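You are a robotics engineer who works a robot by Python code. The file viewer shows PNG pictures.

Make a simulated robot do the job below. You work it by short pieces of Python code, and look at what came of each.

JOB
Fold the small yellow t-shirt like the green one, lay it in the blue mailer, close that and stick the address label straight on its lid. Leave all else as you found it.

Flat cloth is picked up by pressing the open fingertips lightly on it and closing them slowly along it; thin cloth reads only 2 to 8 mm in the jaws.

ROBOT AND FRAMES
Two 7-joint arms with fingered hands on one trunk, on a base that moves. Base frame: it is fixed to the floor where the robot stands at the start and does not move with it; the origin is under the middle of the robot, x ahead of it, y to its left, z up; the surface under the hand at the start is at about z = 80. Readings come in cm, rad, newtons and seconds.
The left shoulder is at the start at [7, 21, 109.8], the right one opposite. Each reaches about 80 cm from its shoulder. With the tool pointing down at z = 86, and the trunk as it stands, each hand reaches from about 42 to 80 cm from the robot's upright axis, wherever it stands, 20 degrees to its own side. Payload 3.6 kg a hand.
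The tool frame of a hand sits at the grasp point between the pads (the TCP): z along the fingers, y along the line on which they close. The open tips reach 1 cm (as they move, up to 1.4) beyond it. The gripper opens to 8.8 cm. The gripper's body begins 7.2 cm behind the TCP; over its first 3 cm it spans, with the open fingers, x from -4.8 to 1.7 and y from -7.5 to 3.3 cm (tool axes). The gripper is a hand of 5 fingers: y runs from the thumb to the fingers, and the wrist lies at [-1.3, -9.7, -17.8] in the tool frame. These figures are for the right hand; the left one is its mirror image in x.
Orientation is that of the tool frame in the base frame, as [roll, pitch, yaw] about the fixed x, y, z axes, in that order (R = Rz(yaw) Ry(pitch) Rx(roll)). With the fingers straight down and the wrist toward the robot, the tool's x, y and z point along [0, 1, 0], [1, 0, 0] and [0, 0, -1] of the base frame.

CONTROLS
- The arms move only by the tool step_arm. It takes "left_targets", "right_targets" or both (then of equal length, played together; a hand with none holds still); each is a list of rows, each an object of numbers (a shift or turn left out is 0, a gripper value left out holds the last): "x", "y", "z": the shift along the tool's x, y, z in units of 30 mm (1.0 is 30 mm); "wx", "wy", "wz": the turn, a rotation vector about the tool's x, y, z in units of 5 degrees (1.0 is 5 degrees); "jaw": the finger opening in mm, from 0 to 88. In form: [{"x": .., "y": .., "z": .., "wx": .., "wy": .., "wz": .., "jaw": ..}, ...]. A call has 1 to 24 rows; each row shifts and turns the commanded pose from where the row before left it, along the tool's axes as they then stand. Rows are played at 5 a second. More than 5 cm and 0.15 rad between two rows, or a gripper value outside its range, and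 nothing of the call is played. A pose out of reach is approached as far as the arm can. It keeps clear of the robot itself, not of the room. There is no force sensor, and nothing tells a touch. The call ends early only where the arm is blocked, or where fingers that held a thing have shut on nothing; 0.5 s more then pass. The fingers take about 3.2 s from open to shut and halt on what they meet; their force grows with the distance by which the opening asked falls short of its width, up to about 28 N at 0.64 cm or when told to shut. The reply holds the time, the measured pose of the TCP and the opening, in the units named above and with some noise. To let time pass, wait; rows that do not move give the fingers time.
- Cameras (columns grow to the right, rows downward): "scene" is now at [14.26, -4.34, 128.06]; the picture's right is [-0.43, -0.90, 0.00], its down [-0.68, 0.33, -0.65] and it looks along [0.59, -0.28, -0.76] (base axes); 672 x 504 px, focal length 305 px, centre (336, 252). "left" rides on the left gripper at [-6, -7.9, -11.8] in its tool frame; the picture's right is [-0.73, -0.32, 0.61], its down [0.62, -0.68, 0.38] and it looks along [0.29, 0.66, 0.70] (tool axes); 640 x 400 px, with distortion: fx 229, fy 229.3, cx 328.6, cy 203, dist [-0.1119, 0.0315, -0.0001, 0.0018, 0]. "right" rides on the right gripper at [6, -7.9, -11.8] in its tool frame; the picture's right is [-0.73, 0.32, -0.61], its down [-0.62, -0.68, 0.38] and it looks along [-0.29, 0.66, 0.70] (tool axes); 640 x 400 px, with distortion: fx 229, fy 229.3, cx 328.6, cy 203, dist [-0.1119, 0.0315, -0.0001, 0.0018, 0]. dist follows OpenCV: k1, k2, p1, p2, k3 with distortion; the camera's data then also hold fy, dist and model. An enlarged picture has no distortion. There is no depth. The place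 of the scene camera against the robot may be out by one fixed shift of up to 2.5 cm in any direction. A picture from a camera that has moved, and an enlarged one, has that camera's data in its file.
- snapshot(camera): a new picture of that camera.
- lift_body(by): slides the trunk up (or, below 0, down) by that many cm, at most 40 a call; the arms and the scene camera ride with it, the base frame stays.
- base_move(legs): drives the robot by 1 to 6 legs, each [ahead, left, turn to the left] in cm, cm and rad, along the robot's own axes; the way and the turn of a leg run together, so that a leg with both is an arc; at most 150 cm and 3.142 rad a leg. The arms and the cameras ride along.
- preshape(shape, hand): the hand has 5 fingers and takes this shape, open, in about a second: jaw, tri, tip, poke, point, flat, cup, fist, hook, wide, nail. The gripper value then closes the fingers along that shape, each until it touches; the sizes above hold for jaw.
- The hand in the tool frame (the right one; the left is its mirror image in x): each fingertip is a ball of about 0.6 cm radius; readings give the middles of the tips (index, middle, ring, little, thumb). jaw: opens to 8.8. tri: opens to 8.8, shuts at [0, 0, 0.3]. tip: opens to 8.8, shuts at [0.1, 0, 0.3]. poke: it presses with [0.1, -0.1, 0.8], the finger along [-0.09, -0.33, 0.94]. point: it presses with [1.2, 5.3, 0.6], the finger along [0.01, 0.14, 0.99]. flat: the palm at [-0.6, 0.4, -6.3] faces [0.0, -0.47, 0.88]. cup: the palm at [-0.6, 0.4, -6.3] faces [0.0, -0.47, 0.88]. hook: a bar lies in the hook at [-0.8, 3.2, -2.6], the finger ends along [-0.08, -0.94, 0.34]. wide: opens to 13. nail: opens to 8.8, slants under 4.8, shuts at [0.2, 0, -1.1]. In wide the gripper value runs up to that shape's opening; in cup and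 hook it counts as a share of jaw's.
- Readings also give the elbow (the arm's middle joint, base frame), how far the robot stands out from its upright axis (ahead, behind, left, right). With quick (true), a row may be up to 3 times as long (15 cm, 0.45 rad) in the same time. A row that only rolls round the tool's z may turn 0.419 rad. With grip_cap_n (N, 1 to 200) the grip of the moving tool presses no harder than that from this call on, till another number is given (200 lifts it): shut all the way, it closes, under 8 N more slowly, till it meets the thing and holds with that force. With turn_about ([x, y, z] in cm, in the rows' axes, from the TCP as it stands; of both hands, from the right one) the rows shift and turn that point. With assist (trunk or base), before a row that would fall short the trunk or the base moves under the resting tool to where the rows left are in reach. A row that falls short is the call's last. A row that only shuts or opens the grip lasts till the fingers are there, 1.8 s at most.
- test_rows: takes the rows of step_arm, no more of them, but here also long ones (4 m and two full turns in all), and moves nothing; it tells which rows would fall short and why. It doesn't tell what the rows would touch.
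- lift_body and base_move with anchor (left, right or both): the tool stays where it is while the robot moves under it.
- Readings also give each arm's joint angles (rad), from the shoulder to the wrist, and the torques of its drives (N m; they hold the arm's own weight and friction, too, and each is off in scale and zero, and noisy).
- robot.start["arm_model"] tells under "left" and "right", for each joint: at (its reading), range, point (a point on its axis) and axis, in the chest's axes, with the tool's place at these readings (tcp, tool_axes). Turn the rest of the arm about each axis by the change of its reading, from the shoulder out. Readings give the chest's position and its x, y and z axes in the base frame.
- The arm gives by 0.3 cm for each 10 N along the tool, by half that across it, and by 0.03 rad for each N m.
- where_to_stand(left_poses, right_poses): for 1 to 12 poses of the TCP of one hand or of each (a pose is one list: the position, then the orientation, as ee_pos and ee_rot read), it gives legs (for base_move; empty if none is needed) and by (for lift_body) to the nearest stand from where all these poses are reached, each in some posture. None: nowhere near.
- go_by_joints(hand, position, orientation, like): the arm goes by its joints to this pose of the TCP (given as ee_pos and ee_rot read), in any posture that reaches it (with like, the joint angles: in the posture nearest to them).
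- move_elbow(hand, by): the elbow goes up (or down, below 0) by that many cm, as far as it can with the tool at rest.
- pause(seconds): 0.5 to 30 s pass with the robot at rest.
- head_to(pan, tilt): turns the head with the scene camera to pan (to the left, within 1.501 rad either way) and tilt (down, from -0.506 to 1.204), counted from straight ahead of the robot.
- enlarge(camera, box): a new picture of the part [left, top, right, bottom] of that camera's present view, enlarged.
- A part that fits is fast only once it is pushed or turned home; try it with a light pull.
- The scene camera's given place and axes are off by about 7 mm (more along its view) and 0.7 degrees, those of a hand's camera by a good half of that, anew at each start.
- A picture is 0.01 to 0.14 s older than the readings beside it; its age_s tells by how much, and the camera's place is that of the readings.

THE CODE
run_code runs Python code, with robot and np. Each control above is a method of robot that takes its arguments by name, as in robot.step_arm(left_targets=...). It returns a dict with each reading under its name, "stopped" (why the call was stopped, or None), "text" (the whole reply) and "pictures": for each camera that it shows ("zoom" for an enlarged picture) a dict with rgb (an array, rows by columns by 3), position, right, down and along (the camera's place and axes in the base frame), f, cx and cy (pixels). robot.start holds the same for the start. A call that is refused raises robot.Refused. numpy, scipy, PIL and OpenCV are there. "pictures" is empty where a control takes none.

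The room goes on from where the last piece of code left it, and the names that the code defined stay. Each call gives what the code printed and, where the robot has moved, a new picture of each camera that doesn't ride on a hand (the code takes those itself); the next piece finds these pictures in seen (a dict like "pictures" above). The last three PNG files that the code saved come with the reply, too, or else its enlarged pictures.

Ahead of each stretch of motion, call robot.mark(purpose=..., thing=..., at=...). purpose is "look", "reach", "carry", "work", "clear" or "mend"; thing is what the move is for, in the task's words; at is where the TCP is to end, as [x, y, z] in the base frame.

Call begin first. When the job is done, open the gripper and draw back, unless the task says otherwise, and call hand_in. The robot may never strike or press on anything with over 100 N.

Request:
begin()

```text
The code runs in /workdir/runs/start0.
time: 0.0
left_ee_pos: [53.56, 18.96, 102.53]
left_ee_rot: [-3.14, 0.0, 1.571]
left_grip_width: 8.77
left_shape: jaw
left_fingertips: [[-0.5, 4.93, 0.21], [0.89, 4.93, 0.28], [2.29, 4.98, -0.03], [3.68, 4.79, -1.58], [0.01, -5.01, 0.03]]
left_joint angles: [2.169, 0.888, -1.965, 1.962, 1.368, -1.187, 1.119]
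left_joint torques: [7.63, -3.52, 7.22, -2.06, -0.47, 0.26, 0.02]
left_elbow: [25.3, 43.1, 121.0]
right_ee_pos: [49.67, -27.73, 102.79]
right_ee_rot: [-3.14, 0.0, 1.569]
right_grip_width: 8.77
right_shape: jaw
right_fingertips: [[0.49, 4.9, 0.21], [-0.9, 5.02, 0.37], [-2.29, 5.01, 0.01], [-3.67, 4.83, -1.66], [0.06, -5.04, 0.15]]
right_joint angles: [-0.347, 2.206, 0.433, 2.079, 1.573, -0.848, 0.949]
right_joint torques: [8.64, 5.77, 4.76, -3.26, -0.26, 0.28, -0.04]
right_elbow: [16.0, -45.0, 127.0]
trunk travel left (down, up): [-63.4, 30.6]
robot x, y, heading: [0.02, 0.05, 0.001]
stands out: [60.0, 27.0, 50.0, 53.0]
chest position: [0.27, -0.02, 109.81]
chest axes: [[1.0, 0.0, -0.0024], [0.0, 1.0, 0.0002], [0.0024, -0.0002, 1.0]]
head pan, tilt: [-0.45, 0.859]
at 0 s; pictures: scene
```

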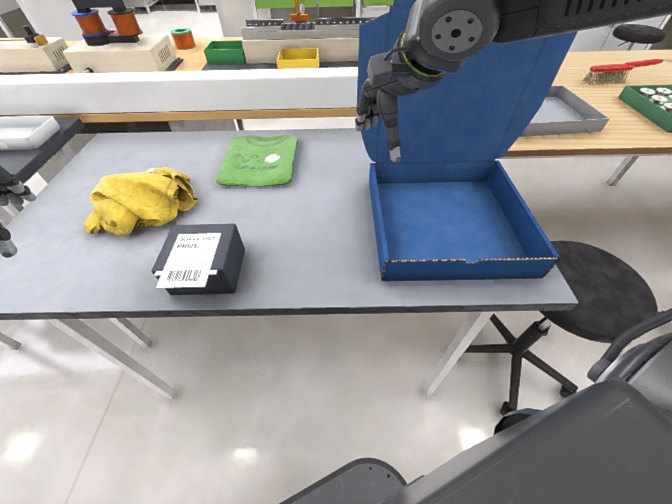

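```python
import numpy as np, json
from PIL import Image
print(robot.start.keys())
print(robot.start['text'])
print(robot.start['arm_model'])
p=robot.start['pictures']['scene']
print({k:v for k,v in p.items() if k!='rgb'})
def save(pic,name):
    Image.fromarray(np.asarray(pic['rgb']).astype(np.uint8)).save(name)
r=robot.enlarge(camera='scene',box=[60,110,320,305]); save(r['pictures']['zoom'],'z1.png'); z1=r['pictures']['zoom']
print({k:v for k,v in z1.items() if k!='rgb'}, z1['rgb'].shape)
r=robot.snapshot(camera='left'); L0=r['pictures']['left']; save(L0,'l.png')
r=robot.snapshot(camera='right'); R0=r['pictures']['right']; save(R0,'r.png')
print({k:v for k,v in R0.items() if k!='rgb'})
```

```text
dict_keys(['stopped', 'text', 'time', 'left_ee_pos', 'left_ee_rot', 'left_grip_width', 'left_shape', 'left_fingertips', 'left_joint angles', 'left_joint torques', 'left_elbow', 'right_ee_pos', 'right_ee_rot', 'right_grip_width', 'right_shape', 'right_fingertips', 'right_joint angles', 'right_joint torques', 'right_elbow', 'trunk travel left (down, up)', 'robot x, y, heading', 'stands out', 'chest position', 'chest axes', 'head pan, tilt', 'pictures', 'arm_model'])
time: 0.0
left_ee_pos: [53.56, 18.96, 102.53]
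left_ee_rot: [-3.14, 0.0, 1.571]
left_grip_width: 8.77
left_shape: jaw
left_fingertips: [[-0.5, 4.93, 0.21], [0.89, 4.93, 0.28], [2.29, 4.98, -0.03], [3.68, 4.79, -1.58], [0.01, -5.01, 0.03]]
left_joint angles: [2.169, 0.888, -1.965, 1.962, 1.368, -1.187, 1.119]
left_joint torques: [7.63, -3.52, 7.22, -2.06, -0.47, 0.26, 0.02]
left_elbow: [25.3, 43.1, 121.0]
right_ee_pos: [49.67, -27.73, 102.79]
right_ee_rot: [-3.14, 0.0, 1.569]
right_grip_width: 8.77
right_shape: jaw
right_fingertips: [[0.49, 4.9, 0.21], [-0.9, 5.02, 0.37], [-2.29, 5.01, 0.01], [-3.67, 4.83, -1.66], [0.06, -5.04, 0.15]]
right_joint angles: [-0.347, 2.206, 0.433, 2.079, 1.573, -0.848, 0.949]
right_joint torques: [8.64, 5.77, 4.76, -3.26, -0.26, 0.28, -0.04]
right_elbow: [16.0, -45.0, 127.0]
trunk travel left (down, up): [-63.4, 30.6]
robot x, y, heading: [0.02, 0.05, 0.001]
stands out: [60.0, 27.0, 50.0, 53.0]
chest position: [0.27, -0.02, 109.81]
chest axes: [[1.0, 0.0, -0.0024], [0.0, 1.0, 0.0002], [0.0024, -0.0002, 1.0]]
head pan, tilt: [-0.45, 0.859]
{'left': {'at': [2.16997, 0.8875, -1.96472, 1.96175, 1.36834, -1.18613, 1.11928], 'range': [[-1.15192, 2.96706], [-0.40143, 2.56563], [-2.56563, 2.56563], [0.03491, 2.51327], [-2.86234, 2.86234], [-1.41372, 1.41372], [-3.00197, 3.00197]], 'point': [[6.73, 14.26, 0.03], [6.73, 21.05, 0.03], [11.52, 28.19, 3.31], [25.05, 43.15, 11.24], [32.46, 36.82, 11.8], [43.32, 20.29, 10.74], [46.64, 20.28, 6.35]], 'axis': [[0.0, -1.0, 0.0002], [-0.566, 0.0002, 0.8244], [-0.5205, -0.7756, -0.3571], [0.2772, 0.2421, -0.9298], [-0.5484, 0.8345, 0.0538], [-0.7171, -0.4362, -0.5436], [-0.6045, 0.0011, 0.7966]], 'slides': [False, False, False, False, False, False, False], 'tcp': [53.06, 19.01, -7.01], 'tool_axes': [[0.0007, 1.0, -0.0008], [1.0, -0.0007, 0.0034], [0.0034, -0.0008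, -1.0]]}, 'right': {'at': [-0.34819, 2.20697, 0.43319, 2.07834, 1.57202, -0.84875, 0.95016], 'range': [[-1.15192, 2.96706], [-0.40143, 2.56563], [-2.56563, 2.56563], [0.03491, 2.51327], [-2.86234, 2.86234], [-1.41372, 1.41372], [-3.00197, 3.00197]], 'point': [[6.73, -14.21, 0.03], [6.73, -21.0, 0.04], [8.58, -28.41, 5.18], [15.73, -44.95, 17.22], [24.58, -40.97, 16.2], [39.4, -28.91, 11.0], [42.73, -28.92, 6.62]], 'axis': [[0.0, -1.0, 0.0002], [-0.9408, 0.0001, 0.3389], [0.2013, -0.8043, 0.5591], [-0.1475, 0.5394, 0.829], [0.7485, 0.6088, -0.2629], [0.6467, -0.5824, 0.4925], [0.6048, -0.0018, -0.7964]], 'slides': [False, False, False, False, False, False, False], 'tcp': [49.16, -27.69, -6.75], 'tool_axes': [[0.0019, 1.0, -0.0009], [1.0, -0.0019, 0.0038], [0.0038, -0.0009, -1.0]]}}
{'position': array([ 14.26,  -4.34, 128.06]), 'right': array([-4.347e-01, -9.006e-01,  9.000e-04]), 'down': array([-0.6836,  0.3293, -0.6513]), 'along': array([ 0.5863, -0.2837, -0.7588]), 'f': 304.7, 'cx': 336.0, 'cy': 252.0, 'age_s': 0.094}
{'position': array([ 14.26,  -4.34, 128.06]), 'right': array([-4.347e-01, -9.006e-01,  9.000e-04]), 'down': array([-0.6836,  0.3293, -0.6513]), 'along': array([ 0.5863, -0.2837, -0.7588]), 'f': 787.7, 'cx': 713.4, 'cy': 367.0, 'age_s': 0.094} (504, 672, 3)
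{'position': array([ 41.78, -21.71, 114.55]), 'right': array([ 0.3224, -0.7261,  0.6073]), 'down': array([-0.6831, -0.6226, -0.3818]), 'along': array([ 0.6553, -0.2918, -0.6968]), 'f': 229.0, 'cx': 328.6, 'cy': 203.0, 'fy': 229.3, 'dist': array([-1.119e-01,  3.150e-02, -1.000e-04,  1.800e-03,  0.000e+00]), 'model': 'radial', 'age_s': 0.122}
at 0 s; pictures: z1.png, l.png, r.png
```

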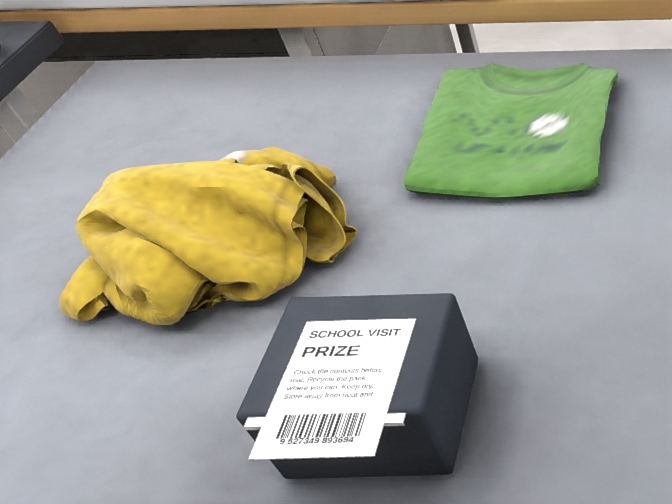

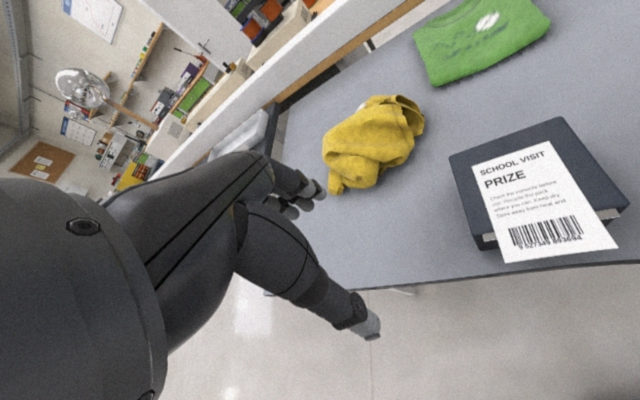

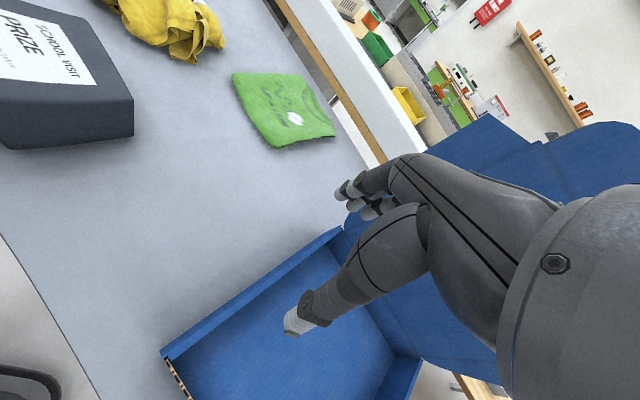

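```python
import cv2
from scipy.spatial.transform import Rotation as Rot
np.set_printoptions(precision=2,suppress=True,linewidth=150)
def ray(pic,u,v):
    if 'dist' in pic and pic['dist'] is not None:
        K=np.array([[pic['f'],0,pic['cx']],[0,pic.get('fy',pic['f']),pic['cy']],[0,0,1]])
        xy=cv2.undistortPointsIter(np.array([[[u,v]]],float),K,np.array(pic['dist'],float),None,None,(3,100,1e-9))[0,0]
    else:
        xy=((u-pic['cx'])/pic['f'],(v-pic['cy'])/pic['f'])
    d=np.array(pic['along'])+xy[0]*np.array(pic['right'])+xy[1]*np.array(pic['down'])
    return np.array(pic['position'],float),d/np.linalg.norm(d)
def bp(pic,u,v,z=80.):
    o,d=ray(pic,u,v); return o+d*(z-o[2])/d[2]
def proj(pic,P):
    P=np.atleast_2d(np.array(P,float))-np.array(pic['position'])
    X=P@np.array(pic['right']);Y=P@np.array(pic['down']);Z=P@np.array(pic['along'])
    x=X/Z;y=Y/Z
    if 'dist' in pic and pic['dist'] is not None:
        k1,k2,p1,p2,k3=pic['dist'];r2=x*x+y*y;g=1+k1*r2+k2*r2*r2+k3*r2**3
        x,y=x*g+2*p1*x*y+p2*(r2+2*x*x),y*g+p1*(r2+2*y*y)+2*p2*x*y
    return np.stack([pic['cx']+pic['f']*x,pic['cy']+pic.get('fy',pic['f'])*y],1)
def tri(*obs):
    A=np.zeros((3,3));b=np.zeros(3);rs=[]
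    for pic,u,v in obs:
        o,d=ray(pic,u,v);M=np.eye(3)-np.outer(d,d);A+=M;b+=M@o;rs.append((o,M))
    P=np.linalg.solve(A,b)
    return P,[round(float(np.linalg.norm(M@(P-o))),2) for o,M in rs]
S0=robot.start['pictures']['scene']
for n,uv in dict(tFL=(0,314),tFR=(577,304),tBL=(97,134),tB=(355,130),gFL=(217,184),gFR=(291,184),gBL=(233,137),gBR=(299,137),yL=(85,232),yR=(197,200),yF=(125,237),boxFL=(382,281),boxFR=(545,278),dFL=(170,295),dFR=(236,293)).items():
    print(n,bp(S0,*uv))
r=robot.enlarge(camera='scene',box=[340,0,620,300]); save(r['pictures']['zoom'],'z2.png'); z2=r['pictures']['zoom']
r=robot.enlarge(camera='scene',box=[200,120,320,200]); save(r['pictures']['zoom'],'z3.png'); z3=r['pictures']['zoom']
r=robot.enlarge(camera='scene',box=[75,150,205,247]); save(r['pictures']['zoom'],'z4.png'); z4=r['pictures']['zoom']
```

```text
tFL [64.16 37.48 80.  ]
tFR [ 21.22 -56.3   80.  ]
tBL [127.19  23.63  80.  ]
tB [ 94.65 -49.87  80.  ]
gFL [85.4  -4.77 80.  ]
gFR [ 77.16 -21.9   80.  ]
gBL [107.07 -14.04  80.  ]
gBR [ 98.29 -32.31  80.  ]
yL [80.59 24.93 80.  ]
yR [81.1   0.92 80.  ]
yF [75.11 17.05 80.  ]
boxFL [ 40.94 -27.08  80.  ]
boxFR [ 27.83 -55.92  80.  ]
dFL [55.29  9.97 80.  ]
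dFR [50.41 -1.15 80.  ]
at 0 s; pictures: z2.png, z3.png, z4.png
```

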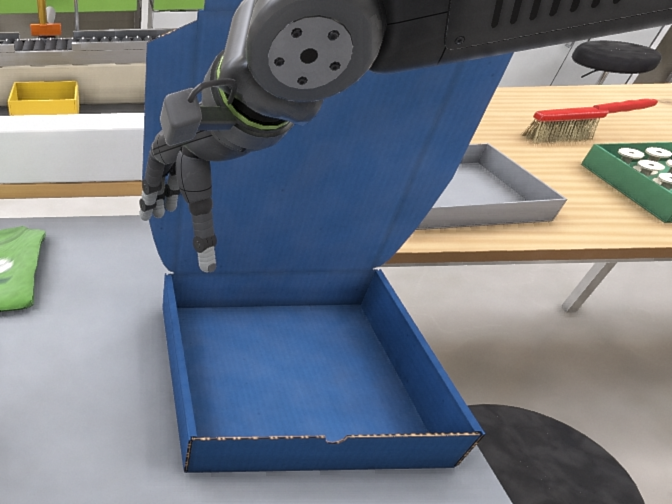

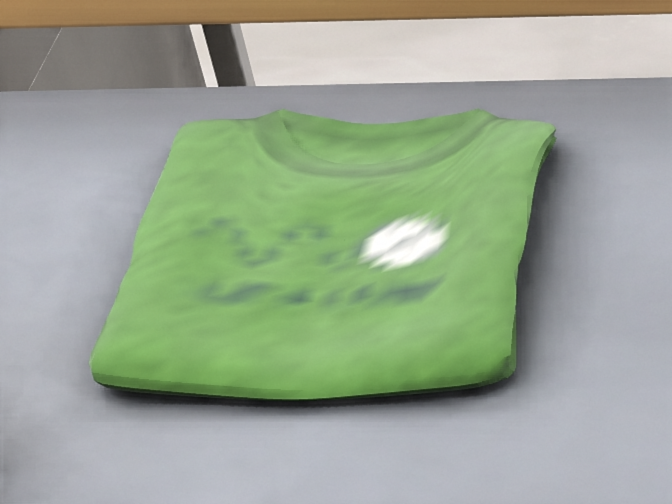

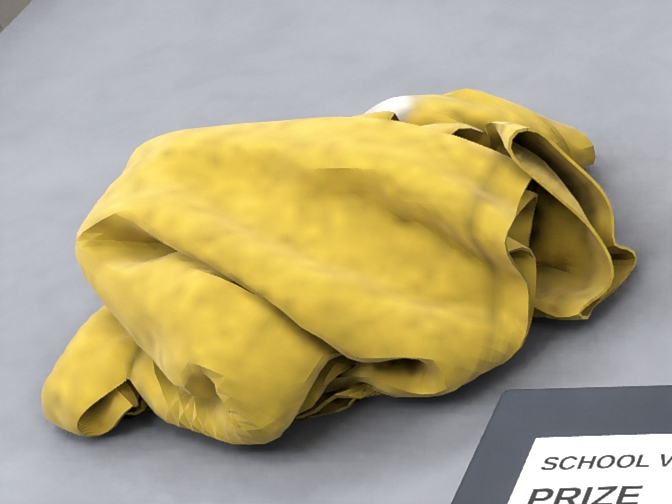

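```python
import time,datetime
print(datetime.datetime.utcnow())
robot.mark(purpose='look',thing='yellow t-shirt and the free table around it',at=[53.6,19,102.5])
r=robot.head_to(pan=0.35,tilt=0.8)
print(r['text']); print(r['pictures'].keys())
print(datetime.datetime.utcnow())
```

```text
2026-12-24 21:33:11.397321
time: 1.5
left_ee_pos: [53.59, 18.99, 102.57]
left_ee_rot: [-3.14, 0.0, 1.571]
left_grip_width: 8.77
left_shape: jaw
left_fingertips: [[-0.5, 4.93, 0.21], [0.89, 4.93, 0.28], [2.29, 4.98, -0.03], [3.68, 4.79, -1.58], [0.01, -5.01, 0.03]]
left_joint angles: [2.169, 0.887, -1.963, 1.96, 1.37, -1.187, 1.117]
left_joint torques: [7.69, -3.73, 6.87, -2.15, -0.41, 0.25, 0.01]
left_elbow: [25.3, 43.1, 121.0]
right_ee_pos: [49.7, -27.71, 102.82]
right_ee_rot: [-3.14, 0.0, 1.569]
right_grip_width: 8.77
right_shape: jaw
right_fingertips: [[0.49, 4.9, 0.21], [-0.9, 5.02, 0.37], [-2.29, 5.01, 0.01], [-3.67, 4.83, -1.66], [0.06, -5.04, 0.15]]
right_joint angles: [-0.349, 2.208, 0.435, 2.077, 1.574, -0.848, 0.948]
right_joint torques: [8.49, 6.07, 4.91, -3.31, -0.28, 0.27, 0.0]
right_elbow: [16.1, -44.9, 127.0]
trunk travel left (down, up): [-63.4, 30.6]
robot x, y, heading: [0.02, 0.05, 0.001]
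stands out: [60.0, 27.0, 50.0, 53.0]
chest position: [0.27, -0.02, 109.81]
chest axes: [[1.0, 0.0, -0.0025], [0.0, 1.0, 0.0002], [0.0025, -0.0002, 1.0]]
head pan, tilt: [0.349, 0.801]
dict_keys([])
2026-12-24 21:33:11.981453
at 2 s; pictures: scene
```

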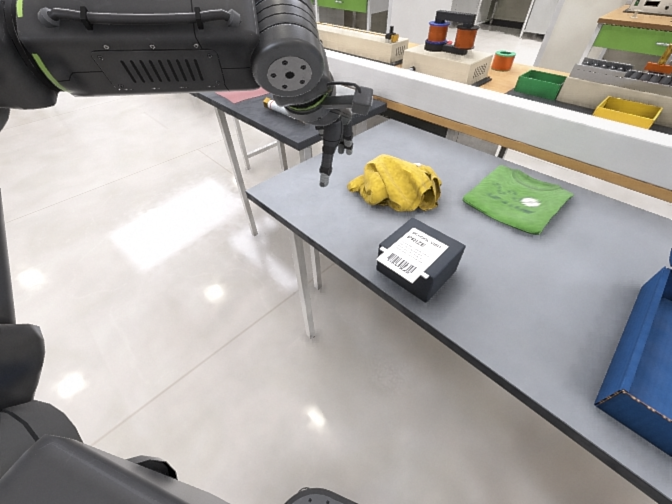

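```python
S1=seen['scene']
print({k:v for k,v in S1.items() if k!='rgb'})
TH=-0.429
ef=np.array([np.cos(TH),np.sin(TH),0]); el=np.array([-np.sin(TH),np.cos(TH),0]); ez=np.array([0,0,1.])
def T(P): P=np.array(P,float); return np.stack([P@ef,P@el,P@ez],-1)
def W(f,l=None,z=None):
    if l is None: f,l,z=f
    return f*ef+l*el+z*ez
for n,uv in dict(tFL=(247,192),tF=(672,492),tBL=(388,120),leg=(310,338),leg2=(319,288)).items():
    print(n,T(bp(S1,*uv,z=0 if 'leg' in n else 80)))
def topdown(pic,f0,f1,l0,l1,z=80.,s=8,grid=10,name=None):
    H=int((f1-f0)*s);Wd=int((l1-l0)*s)
    ff,ll=np.meshgrid(f1-(np.arange(H)+.5)/s,l1-(np.arange(Wd)+.5)/s,indexing='ij')
    P=ff.reshape(-1,1)*ef+ll.reshape(-1,1)*el+z*ez
    uv=proj(pic,P).astype(np.float32).reshape(H,Wd,2)
    Z=((P-pic['position'])@pic['along']).reshape(H,Wd)
    uv[Z<1]=-10
    im=cv2.remap(np.asarray(pic['rgb']).astype(np.uint8),uv[...,0]-.5,uv[...,1]-.5,cv2.INTER_CUBIC)
    if grid:
        ov=im.copy()
        for f in np.arange(np.ceil(f0/grid)*grid,f1,grid):
            y=int((f1-f)*s);cv2.line(ov,(0,y),(Wd,y),(255,0,0),1)
        for l in np.arange(np.ceil(l0/grid)*grid,l1,grid):
            x=int((l1-l)*s);cv2.line(ov,(x,0),(x,H),(255,0,0),1)
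        im=cv2.addWeighted(ov,.35,im,.65,0)
        for f in np.arange(np.ceil(f0/grid)*grid,f1,grid):
            y=int((f1-f)*s);cv2.putText(im,str(int(f)),(2,y-2),0,.45,(255,0,0),1)
        for l in np.arange(np.ceil(l0/grid)*grid,l1,grid):
            x=int((l1-l)*s);cv2.putText(im,str(int(l)),(x+2,H-4),0,.45,(255,0,0),1)
    if name: Image.fromarray(im).save(name)
    return im
topdown(S1,35,115,-15,85,name='td.png');
topdown(S0,35,115,-50,85,name='td0.png',s=7);
r=robot.enlarge(camera='scene',box=[340,140,452,224]); save(r['pictures']['zoom'],'z4.png'); z5=r['pictures']['zoom']
```

```text
{'position': array([ 15.06,   3.53, 128.65]), 'right': array([ 0.34, -0.94, -0.  ]), 'down': array([-0.68, -0.25, -0.69]), 'along': array([ 0.65,  0.24, -0.72]), 'f': 304.7, 'cx': 336.0, 'cy': 252.0, 'age_s': 0.091}
tFL [44.79 75.96 80.  ]
tF [ 45.42 -17.16  80.  ]
tBL [109.38  77.55  80.  ]
leg [52.89 66.64  0.  ]
leg2 [75.51 84.69  0.  ]
at 2 s; pictures: td.png, td0.png, z4.png
```

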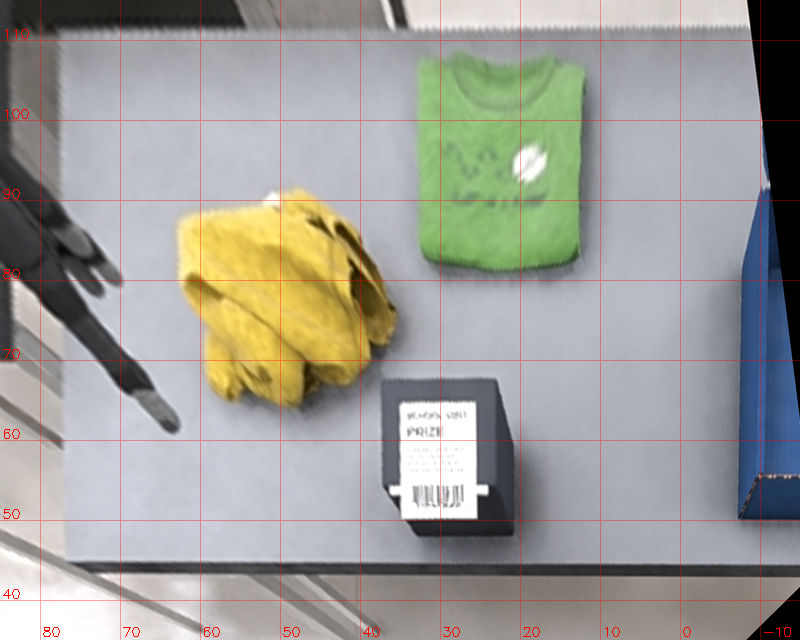

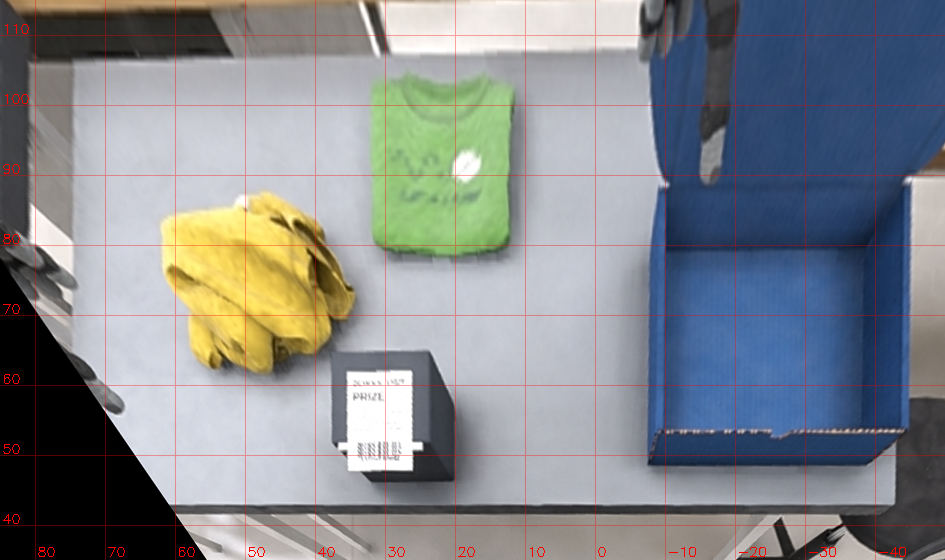

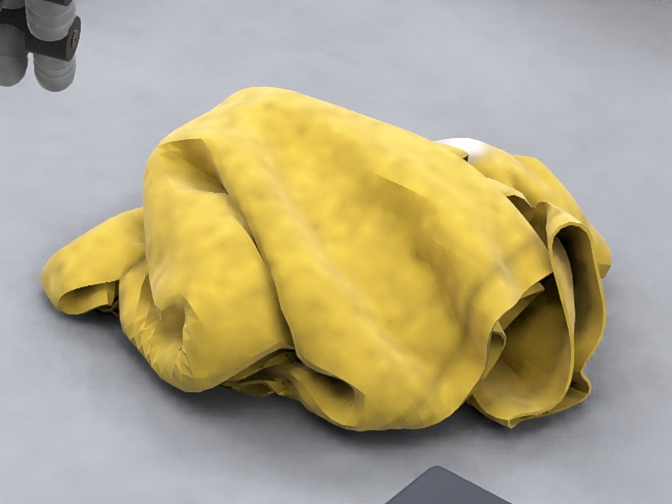

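```python
def zoom(cam,box,name=None):
    r=robot.enlarge(camera=cam,box=[int(b) for b in box]); z=r['pictures']['zoom']
    if name: save(z,name)
    return z
zS1lab=zoom('scene',[360,205,480,295],'a.png')
zLlab=zoom('left',[430,110,640,280],'b.png')
zRlab=zoom('right',[0,0,240,160],'c.png')
for z in (zS1lab,zLlab,zRlab): print({k:v for k,v in z.items() if k!='rgb'},z['rgb'].shape)
```

```text
{'position': array([ 15.06,   3.53, 128.65]), 'right': array([ 0.34, -0.94, -0.  ]), 'down': array([-0.68, -0.25, -0.69]), 'along': array([ 0.65,  0.24, -0.72]), 'f': 1706.6, 'cx': -134.4, 'cy': 263.2, 'age_s': 0.091} (504, 672, 3)
{'position': array([ 45.74,  12.89, 114.32]), 'right': array([-0.33, -0.73, -0.61]), 'down': array([-0.68,  0.62, -0.38]), 'along': array([ 0.66,  0.29, -0.7 ]), 'f': 490.1, 'cx': -140.8, 'cy': 216.8, 'age_s': 0.12} (397, 640, 3)
{'position': array([ 41.82, -21.69, 114.59]), 'right': array([ 0.32, -0.73,  0.61]), 'down': array([-0.68, -0.62, -0.38]), 'along': array([ 0.65, -0.29, -0.7 ]), 'f': 500.2, 'cx': 796.7, 'cy': 492.5, 'age_s': 0.119} (397, 640, 3)
at 2 s; pictures: a.png, b.png, c.png
```

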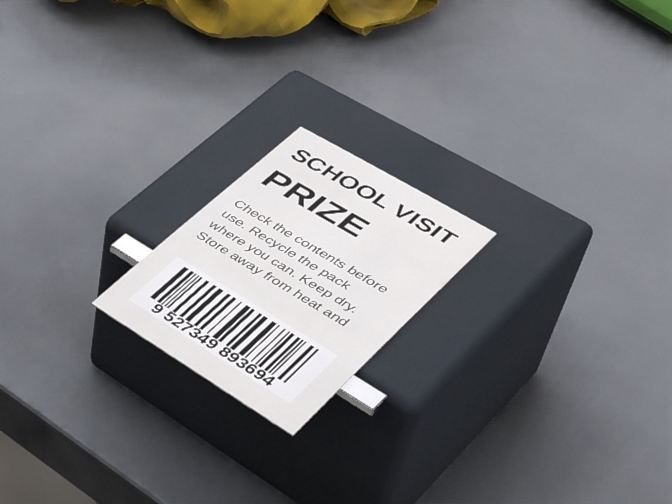

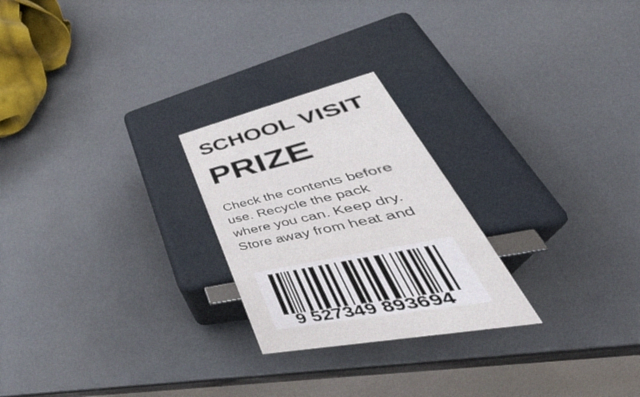

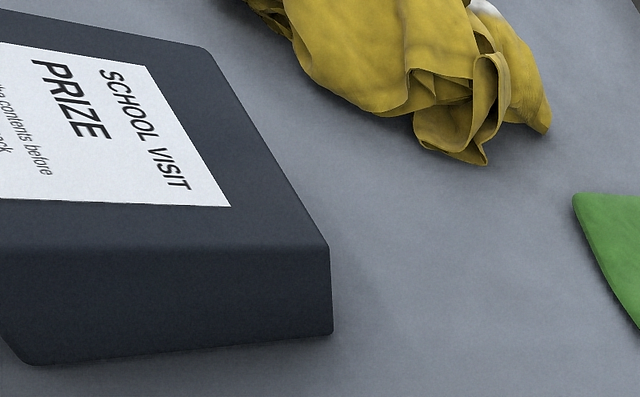

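```python
lab={'TL':[(z1,306.5,321),(zS1lab,301,126.5),(zLlab,178.5,135.5),(zRlab,146,65.5)],
     'TR':[(z1,415.5,318.5),(zS1lab,497,233.5),(zLlab,373.5,71.5),(zRlab,231,206.5)],
     'BL':[(z1,249,459.5),(zS1lab,92,302),(zLlab,262.5,354)],
     'BR':[(z1,378,456.5),(zS1lab,293.5,435.5),(zLlab,542.5,323)]}
for k,o in lab.items():
    P,e=tri(*o); print(k,T(P),e)
    if len(o)==4: P,e=tri(*o[2:]); print('  hands only',T(P),e)
zS1g=zoom('scene',[455,150,585,247],'a.png')
zLg=zoom('left',[400,0,560,100],'b.png')
zRg=zoom('right',[215,55,365,155],'c.png')
```

```text
TL [52.79 29.48 89.12] [0.42, 1.34, 1.19, 0.49]
  hands only [52.58 30.04 87.88] [0.26, 0.26]
TR [52.84 22.06 89.1 ] [0.44, 1.38, 1.22, 0.5]
  hands only [52.57 22.46 87.87] [0.23, 0.23]
BL [41.41 29.37 89.78] [0.78, 0.98, 0.98]
BR [41.69 22.1  89.25] [0.78, 1.09, 1.14]
at 2 s; pictures: a.png, b.png, c.png
```

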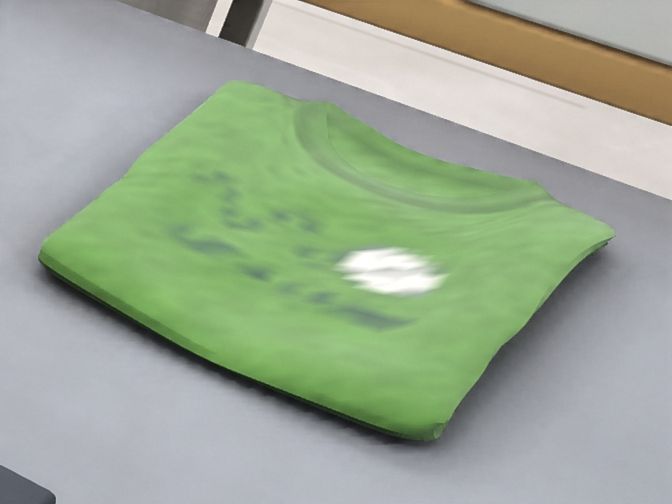

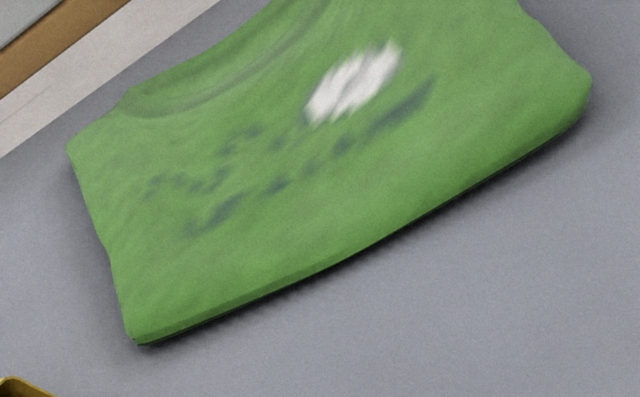

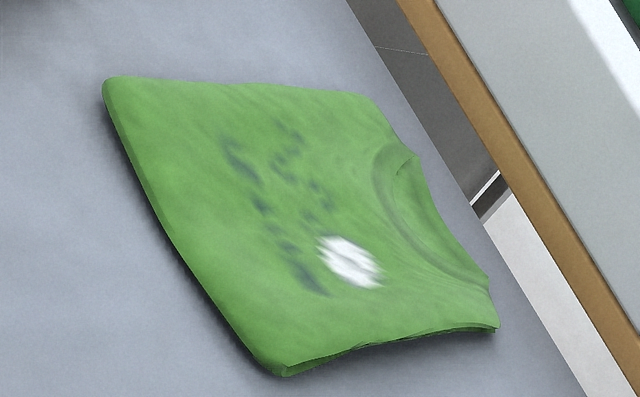

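```python
zS1h=zoom('scene',[275,110,387,194],'a.png')
zLh=zoom('left',[240,150,440,360],'b.png')
zRh=zoom('right',[240,150,440,360],'c.png')
st=robot.start
def Rm(rpy): return Rot.from_euler('xyz',rpy).as_matrix()
def tips(r,h): return np.array(r[h+'_ee_pos'])+np.array(r[h+'_fingertips'])@Rm(r[h+'_ee_rot']).T
print(proj(zS1h,tips(st,'left')));print(proj(zLh,tips(st,'left')));print(proj(zRh,tips(st,'right')));print(proj(z2,tips(st,'right')))
```

```text
[[397.78 322.14]
 [350.92 315.64]
 [304.75 296.02]
 [253.94 239.24]
 [242.26 510.79]]
[[278.09  82.82]
 [257.61 102.56]
 [231.92 117.97]
 [186.74 127.95]
 [361.51 316.69]]
[[317.68  82.04]
 [337.53 100.72]
 [363.38 116.41]
 [410.34 125.08]
 [229.97 314.31]]
[[139.43 231.94]
 [151.34 229.75]
 [164.08 223.21]
 [178.97 204.44]
 [198.62 284.11]]
at 2 s; pictures: a.png, b.png, c.png
```

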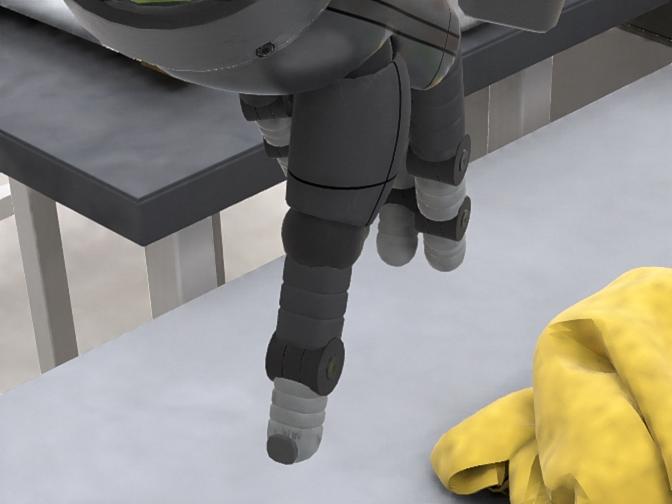

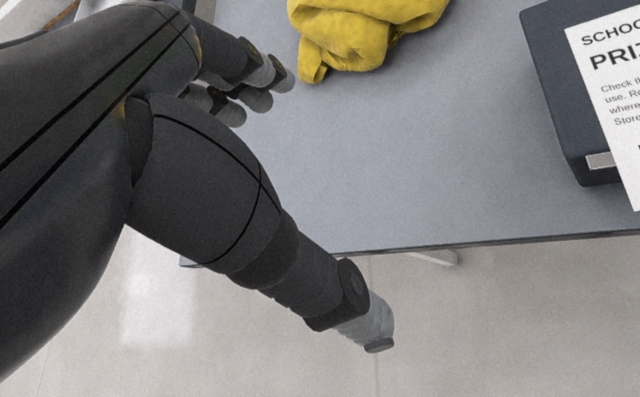

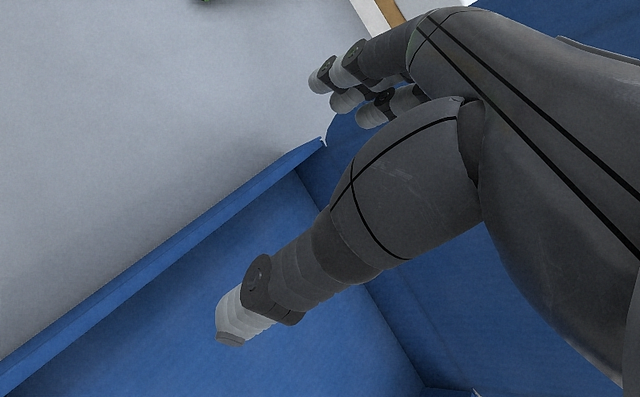

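```python
from scipy.optimize import least_squares
from scipy.ndimage import map_coordinates
def camname(pic): return pic['cam']
for p in (S0,S1,z1,z2,z3,z4,z5,zS1lab,zS1g,zS1h): p['cam']='scene'; p['head']=0.0
for p in (L0,zLlab,zLg,zLh): p['cam']='left'; p['head']=0.0
for p in (R0,zRlab,zRg,zRh): p['cam']='right'; p['head']=0.0
def corr(pic,x):
    c=pic['cam']; k={'scene':3,'left':9,'right':15}[c]
    R=np.stack([pic['right'],pic['down'],pic['along']],1)
    U,_,Vt=np.linalg.svd(R); R=U@Vt
    pos=np.array(pic['position'],float)+R@x[k:k+3]
    if c=='scene': pos=pos+Rot.from_euler('z',pic['head']).apply(x[:3])
    R2=R@Rot.from_rotvec(np.radians(x[k+3:k+6])).as_matrix()
    q=dict(pic); q.update(position=pos,right=R2[:,0],down=R2[:,1],along=R2[:,2]); return q
def edge_pts(pic,p0,p1,n=12,w=4,sign=-1):
    g=np.asarray(pic['rgb']).astype(float).mean(2); p0=np.array(p0,float);p1=np.array(p1,float)
    d=(p1-p0)/np.linalg.norm(p1-p0); nrm=np.array([-d[1],d[0]]); out=[]
    for t in np.linspace(0,1,n):
        c=p0+(p1-p0)*t; s=np.arange(-w,w+.01,.1)
        prof=np.mean([map_coordinates(g,[(c[1]+s*nrm[1]+k*d[1])-.5,(c[0]+s*nrm[0]+k*d[0])-.5],order=1,mode='nearest') for k in(-1,0,1)],0)
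        gr=sign*(prof[10:]-prof[:-10]); i=np.argmax(gr); out.append(c+s[i+5]*nrm)
    return np.array(out)
edges=[('F',S0,edge_pts(S0,(5,313),(570,304))),('F',S1,edge_pts(S1,(252,195),(668,490),w=5)),
       ('F',L0,edge_pts(L0,(365,289),(630,261),w=6)),('F',R0,edge_pts(R0,(98,396),(3,240),w=8,sign=1)),
       ('B',z3,edge_pts(z3,(10,91),(180,87),n=4,w=5,sign=1)),('B',z3,edge_pts(z3,(280,85),(660,77),n=5,w=5,sign=-1)),
       ('B',zS1g,edge_pts(zS1g,(290,58),(665,198),n=6,w=6,sign=-1)),('B',zRg,edge_pts(zRg,(495,250),(580,388),n=4,w=8,sign=-1)),
       ('B',zLg,edge_pts(zLg,(10,150),(205,9),n=4,w=8,sign=-1))]
for n,p,e in edges: print(n,p['cam'],np.array([T(bp(p,*uv))[0] for uv in e]))
```

```text
F scene [42.94 42.97 42.97 42.81 42.81 42.83 42.85 42.88 42.88 42.9  42.92 42.95]
F scene [44.78 44.71 44.66 44.56 44.48 44.49 44.47 44.5  44.46 44.52 44.58 44.63]
F left [41.54 41.58 41.47 41.48 41.36 41.33 41.31 41.29 41.29 41.31 41.28 41.24]
F right [41.32 41.34 41.35 41.37 41.39 41.39 41.41 41.43 41.45 41.46 41.48 41.49]
B scene [106.92 106.98 107.03 107.08]
B scene [107.2  107.33 107.45 107.59 107.82]
B scene [111.37 111.4  111.46 111.49 111.51 111.54]
B right [104.34 104.28 104.2  104.13]
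B left [103.7  103.64 103.57 103.53]
at 2 s; pictures: none, as the robot has not moved
```

```python
pts=dict(lab)
pts['gBR']=[(z3,555,127),(zS1g,615,235),(zRg,499,324)]
pts['gBL']=[(z3,183,124),(zS1g,231,81),(zLg,67,148),(zRg,366,95)]
pts['gLogo']=[(z3,405,242),(zS1g,392,271),(zLg,353,82),(zRg,350,262)]
pts['gFL']=[(z3,93,378),(zS1g,39,259),(zLg,136,343),(zRg,103,82)]
pts['boxBL']=[(z2,168,273),(zRh,325,140)]
pts['boxFL']=[(z2,189,439),(R0,162,352)]
wts={'gBR':.5,'gBL':.25,'gLogo':.5,'gFL':.3,'boxBL':.3,'boxFL':.3}
tl,tr=tips(st,'left'),tips(st,'right')
known=[(zS1h,445,251,tl[0]),(zS1h,398,247,tl[1]),(zS1h,294,437,tl[4]),(z2,147,213,tr[0]),(z2,207,261,tr[4]),
       (zLh,281,80,tl[0]),(zLh,259,100,tl[1]),(zLh,372,326,tl[4]),(zRh,320,81,tr[0]),(zRh,341,102,tr[1]),(zRh,236,320,tr[4])]
sig=np.array([1.3]*3+[.35,.35,.6]+[.45]*3+([.22,.22,.35]+[.28]*3)*2)
names=list(pts)
def unpack(v): return v[:21],v[21],v[22],v[23],v[24],v[25:].reshape(-1,3)
def res(v):
    x,zt,th,fF,fB,P=unpack(v); out=list(x/sig)+[(zt-80)/.5]
    for n,p in zip(names,P):
        for pic,u,w in pts[n]:
            q=corr(pic,x); o,d=ray(q,u,w); e=(p-o)-d*((p-o)@d); out+=list(e/np.linalg.norm(p-o)/.0015*wts.get(n,1))
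    for pic,u,w,p in known:
        q=corr(pic,x); o,d=ray(q,u,w); e=(p-o)-d*((p-o)@d); out+=list(e/.15)
    e_f=np.array([np.cos(th),np.sin(th),0])
    for n,pic,e in edges:
        q=corr(pic,x)
        for uv in e: out.append((bp(q,*uv,z=zt)@e_f-(fF if n=='F' else fB))/(.2 if n=='F' else .4))
    return np.array(out)
v0=np.r_[np.zeros(21),80,TH,42,105,np.concatenate([tri(*pts[n])[0] for n in names])]
sol=least_squares(res,v0); X,ZT,th,fF,fB,P=unpack(sol.x)
print(X.reshape(-1,3),ZT,th,fF,fB,2*sol.cost,len(sol.fun))
for n,p in zip(names,P): print(n,T(p),tri(*[(corr(a,X),u,w) for a,u,w in pts[n]])[1])
cov=np.linalg.inv(sol.jac.T@sol.jac); print(np.sqrt(np.diag(cov))[:25])
```

```text
[[-0.74 -0.32 -1.32]
 [-0.86  0.09 -0.1 ]
 [-0.26 -0.76  0.73]
 [-0.15  0.07  0.4 ]
 [ 0.16 -0.12 -0.13]
 [-0.14 -0.01 -0.01]
 [-0.03 -0.03 -0.24]] 79.92602522011923 -0.43967069480866133 41.255267171865015 103.86049804252322 31.323982710852302 225
TL [52.61 30.36 87.61] [0.03, 0.04, 0.02, 0.03]
TR [52.64 22.78 87.57] [0.04, 0.03, 0.01, 0.01]
BL [41.23 30.32 87.55] [0.03, 0.03, 0.01]
BR [41.3  22.7  87.37] [0.07, 0.08, 0.01]
gBR [95.9  11.9  81.69] [0.04, 0.1, 0.13]
gBL [97.14 31.25 81.5 ] [0.16, 0.04, 0.13, 0.06]
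gLogo [86.22 18.5  81.29] [0.02, 0.06, 0.04, 0.05]
gFL [76.66 31.25 80.97] [0.05, 0.19, 0.06, 0.1]
boxBL [76.99 -7.09 85.26] [0.1, 0.1]
boxFL [46.55 -5.92 85.81] [0.09, 0.09]
[0.14 0.19 0.45 0.13 0.29 0.33 0.15 0.14 0.13 0.1  0.09 0.17 0.18 0.23 0.17 0.1  0.1  0.16 0.2  0.19 0.15 0.22 0.   0.14 0.52]
at 2 s; pictures: none, as the robot has not moved
```

```python
TH=-0.4397
ef=np.array([np.cos(TH),np.sin(TH),0]); el=np.array([-np.sin(TH),np.cos(TH),0])
def C(p): return corr(p,X)
for n,p in zip(names,P): print(n,T(p))
topdown(C(S1),35,110,-15,85,name='td.png');
topdown(C(S0),35,110,-50,85,name='td0.png',s=7);
zLy=zoom('left',[305,75,445,205],'c.png'); zLy['cam']='left'; zLy['head']=0
print(T(bp(C(S1),247,192)),T(bp(C(S1),388,120)),T(bp(C(S0),577,302)))
```

```text
TL [52.28 30.92 87.61]
TR [52.39 23.34 87.57]
BL [40.91 30.76 87.55]
BR [41.05 23.14 87.37]
gBR [95.76 12.93 81.69]
gBL [96.8  32.28 81.5 ]
gLogo [86.02 19.42 81.29]
gFL [76.32 32.06 80.97]
boxBL [77.07 -6.27 85.26]
boxFL [46.62 -5.42 85.81]
[41.19 75.2  80.  ] [102.26  76.03  80.  ] [ 41.36 -39.03  80.  ]
at 2 s; pictures: td.png, td0.png, c.png
```

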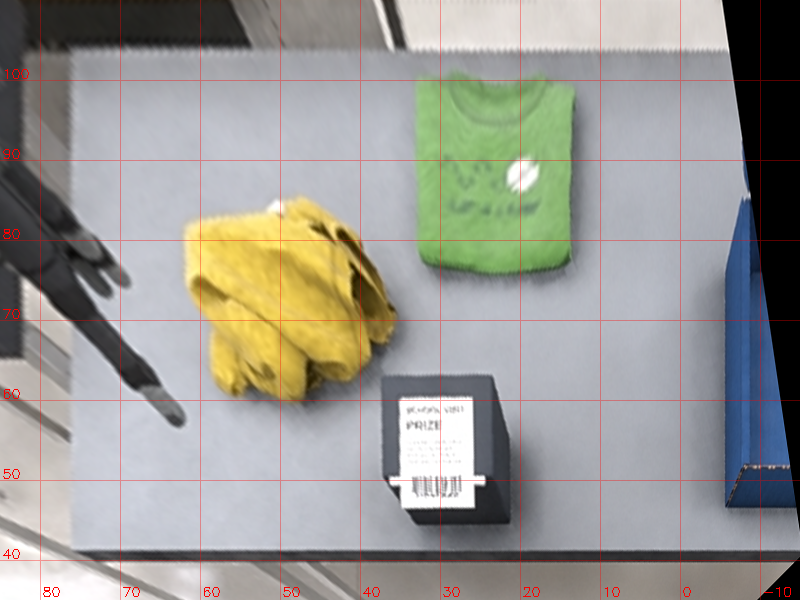

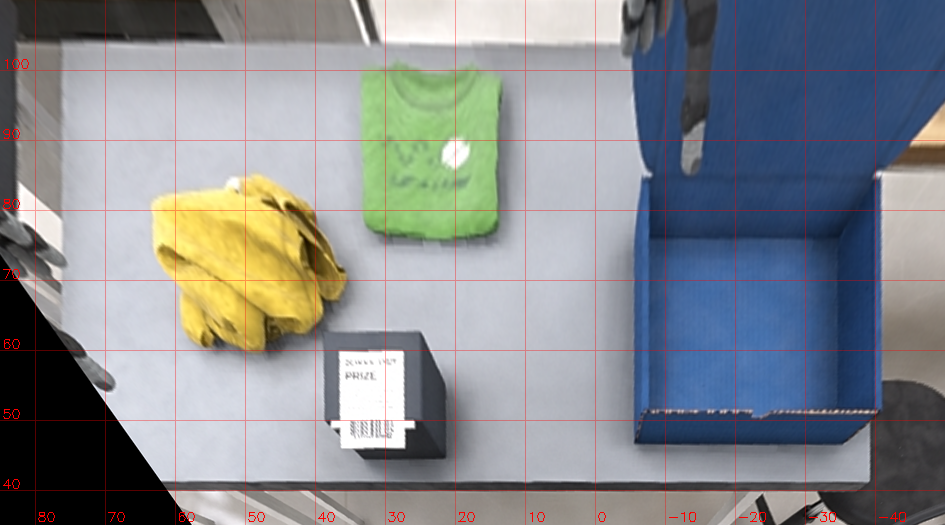

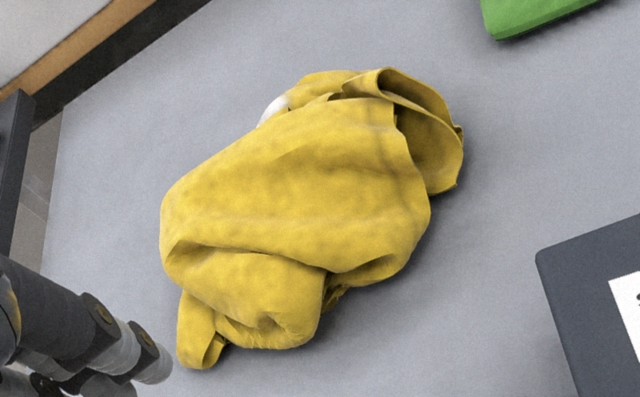

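```python
AM=robot.start['arm_model']
def fk(h,q,all=False):
    m=AM[h]; R=np.eye(3); t=np.zeros(3); pts_=[];ax=[]
    for i in range(7):
        a=np.array(m['axis'][i]);a=a/np.linalg.norm(a);p=np.array(m['point'][i])
        pts_.append(R@p+t);ax.append(R@a)
        Ri=Rot.from_rotvec(a*(q[i]-m['at'][i])).as_matrix()
        t=R@(p-Ri@p)+t; R=R@Ri
    P=R@np.array(m['tcp'])+t; Rt=R@np.array(m['tool_axes']).T
    return (P,Rt,np.array(pts_),np.array(ax)) if all else (P,Rt)
def ik(h,P,R,q0,it=80):
    lo,hi=np.array(AM[h]['range']).T; lo=lo+.03;hi=hi-.03; q=np.clip(np.array(q0,float),lo,hi)
    for _ in range(it):
        p,Rt,pp,ax=fk(h,q,True)
        e=np.r_[P-p,20*Rot.from_matrix(R@Rt.T).as_rotvec()]
        if np.linalg.norm(e)<.02: break
        J=np.vstack([np.cross(ax,p-pp).T,20*ax.T]); act=np.ones(7,bool)
        for k in range(3):
            Ja=J*act; dq=Ja.T@np.linalg.solve(Ja@Ja.T+4*np.eye(6),e)
            bad=((q+dq>hi)&(dq>0)&(q>=hi-1e-6))|((q+dq<lo)&(dq<0)&(q<=lo+1e-6))
            if not bad.any(): break
            act&=~bad
        dq*=min(1,.3/max(1e-9,np.abs(dq).max())); q=np.clip(q+dq,lo,hi)
    return q,np.linalg.norm(e)
# orientation in the table frame: yaw about vertical (left +), pitch: fingers tipped forward (+), roll: fingers tipped to the left(+)
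R_DOWN=np.array([[0,1,0],[1,0,0],[0,0,-1.]]).T
def RT(yaw=0,pitch=0,roll=0):
    return Rot.from_euler('z',yaw,degrees=True).as_matrix()@Rot.from_euler('y',-pitch,degrees=True).as_matrix()@Rot.from_euler('x',roll,degrees=True).as_matrix()@R_DOWN
q0=AM['right']['at']
for dz in (0,10):
  print('trunk',dz)
  for yaw in (-45,0,45,90,135):
    s=''
    for y in (-25,-10,5,20):
        ok=[]
        for x in range(30,100,3):
            best=9
            for qq in (q0,[0.5,1.0,0.5,1.5,1.0,0.,0.5],[2.169,0.888,1.965,1.962,-1.368,-1.187,-1.119]):
                q,e=ik('right',np.array([x,y,81-109.8-dz]),RT(yaw),qq,40); best=min(best,e)
                if best<.2:break
            if best<.2: ok.append(x)
        s+=f' y={y}:{(min(ok),max(ok)) if ok else None}'
    print(yaw,s)
```

```text
trunk 0
-45  y=-25:(39, 72) y=-10:(36, 69) y=5:(63, 63) y=20:None
0  y=-25:(39, 75) y=-10:(39, 72) y=5:(36, 69) y=20:(51, 54)
45  y=-25:(33, 69) y=-10:(36, 69) y=5:(39, 69) y=20:(33, 60)
90  y=-25:(30, 54) y=-10:(30, 42) y=5:None y=20:None
135  y=-25:(30, 42) y=-10:None y=5:None y=20:None
trunk 10
-45  y=-25:(30, 69) y=-10:(30, 66) y=5:(60, 60) y=20:None
0  y=-25:(30, 72) y=-10:(30, 72) y=5:(30, 66) y=20:(48, 51)
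45  y=-25:(30, 66) y=-10:(30, 69) y=5:(30, 66) y=20:(30, 57)
90  y=-25:(30, 30) y=-10:None y=5:None y=20:None
135  y=-25:(39, 42) y=-10:None y=5:None y=20:None
at 2 s; pictures: none, as the robot has not moved
```

```python
STATE={'r':r}
def upd(r):
    if 'left_ee_pos' in r: STATE['r']=r
    return r
def brief(r=None):
    r=r or STATE['r']
    s=f"t={r['time']} stopped={r['stopped']}"
    for h in('left','right'):
        s+=f"\n {h}: T={T(r[h+'_ee_pos'])} grip={r[h+'_grip_width']} q={np.array(r[h+'_joint angles'])} elbow={T(r[h+'_elbow'])}"
    b=r['robot x, y, heading']; s+=f"\n base f,l={T([b[0],b[1],0])[:2]} head-TH={b[2]-TH:.3f} chest z={r['chest position'][2]} headpt={r['head pan, tilt']}"
    print(s)
def leg_to(f,l,hd=0.):
    b=STATE['r']['robot x, y, heading']; d=W(f,l,0)[:2]-np.array(b[:2]); c,s=np.cos(b[2]),np.sin(b[2])
    d=np.array([c*d[0]+s*d[1],-s*d[0]+c*d[1]]); th=TH+hd-b[2]
    V=np.eye(2) if abs(th)<1e-4 else np.array([[np.sin(th),-(1-np.cos(th))],[1-np.cos(th),np.sin(th)]])/th
    a=np.linalg.solve(V,d); return [float(a[0]),float(a[1]),float(th)]
STATE['r']=robot.start
leg=leg_to(12,50); print(leg)
robot.mark(purpose='reach',thing='yellow t-shirt',at=list(W(65.6,69,102.5)))
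r=upd(robot.base_move(legs=[leg])); brief(r); print(r['text'][:300])
r=upd(robot.head_to(pan=0.0,tilt=0.75)); brief(r)
```

```text
[22.813940577316266, 46.49034655701742, -0.4407]
t=4.4 stopped=None
 left: T=[ 65.39  69.28 102.46] grip=8.77 q=[ 2.17  0.89 -1.96  1.96  1.37 -1.19  1.12] elbow=[ 37.04  93.23 121.  ]
 right: T=[ 61.51  22.57 102.79] grip=8.77 q=[-0.34  2.2   0.43  2.08  1.57 -0.85  0.95] elbow=[ 27.77   5.11 126.9 ]
 base f,l=[12.07 49.87] head-TH=0.002 chest z=109.81 headpt=[0.351, 0.801]
time: 4.4
left_ee_pos: [88.66, 34.86, 102.46]
left_ee_rot: [-3.138, 0.002, 1.131]
left_grip_width: 8.77
left_shape: jaw
left_fingertips: [[-0.5, 4.93, 0.21], [0.89, 4.93, 0.28], [2.29, 4.98, -0.03], [3.68, 4.79, -1.58], [0.01, -5.01, 0.03]]
left_joint angles: [2.171, 0.887, -1.963, 1.963, 1.37, -1.1
t=5.6 stopped=None
 left: T=[ 65.27  69.11 102.52] grip=8.77 q=[ 2.17  0.89 -1.97  1.96  1.37 -1.19  1.12] elbow=[ 37.04  93.23 121.  ]
 right: T=[ 61.42  22.39 102.78] grip=8.77 q=[-0.35  2.21  0.43  2.08  1.57 -0.85  0.95] elbow=[ 27.77   5.11 127.  ]
 base f,l=[11.45 50.12] head-TH=-0.001 chest z=109.81 headpt=[0.003, 0.749]
at 6 s; pictures: scene
```

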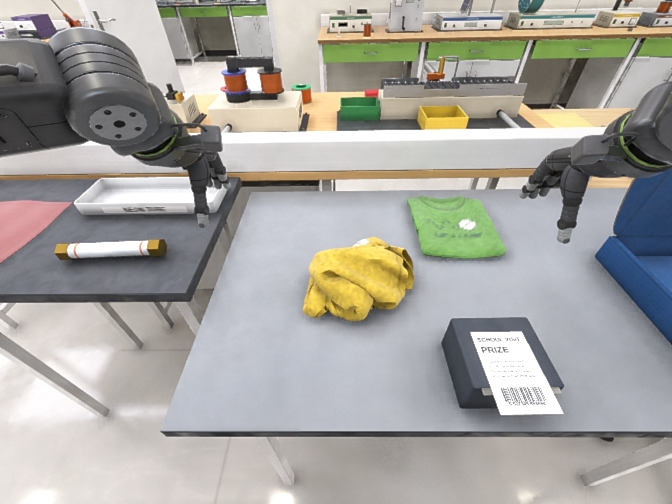

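```python
def tag(p,cam):
    p['cam']=cam; p['head']=STATE['r']['robot x, y, heading'][2]; return p
def zoom(cam,box,name=None):
    r=robot.enlarge(camera=cam,box=[int(b) for b in box]); z=tag(r['pictures']['zoom'],cam)
    if name: save(z,name)
    return z
def snap(cam,name=None):
    z=tag(robot.snapshot(camera=cam)['pictures'][cam],cam)
    if name: save(z,name)
    return z
S2=snap('scene');L2=snap('left');R2=snap('right')
def zoom_at(cam,Pt,rad,name=None,pic=None):
    pic=pic or snap(cam); q=C(pic); Pw=W(*Pt); uv=proj(q,Pw)[0]; d=np.linalg.norm(Pw-q['position'])
    off=[proj(q,Pw+rad*v)[0] for v in (q['right'],-q['right'],q['down'],-q['down'])]
    hh=max(np.abs(np.array(off)-uv)[:,1].max(),1); H,Wd=pic['rgb'].shape[:2]; hw=hh*Wd/H
    hw=min(hw,Wd/2);hh=min(hh,H/2)
    u=np.clip(uv[0],hw,Wd-hw);v=np.clip(uv[1],hh,H-hh)
    return zoom(cam,[u-hw,v-hh,u+hw,v+hh],name)
hS=zoom_at('scene',(68,48,83),10,'a.png',S2)
hL=zoom_at('left',(68,48,83),10,'b.png',L2)
hR=zoom_at('right',(68,48,83),10,'c.png',R2)
for n,p in zip(names,P): print(n,proj(C(S2),p))
```

```text
TL [[473.07 329.43]]
TR [[523.6  328.69]]
BL [[504.01 410.15]]
BR [[565.22 409.33]]
gBR [[482.14 199.12]]
gBL [[408.45 198.49]]
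gLogo [[468.54 223.17]]
gFL [[424.51 251.88]]
boxBL [[608.53 233.02]]
boxFL [[746.2  370.69]]
at 6 s; pictures: a.png, b.png, c.png
```

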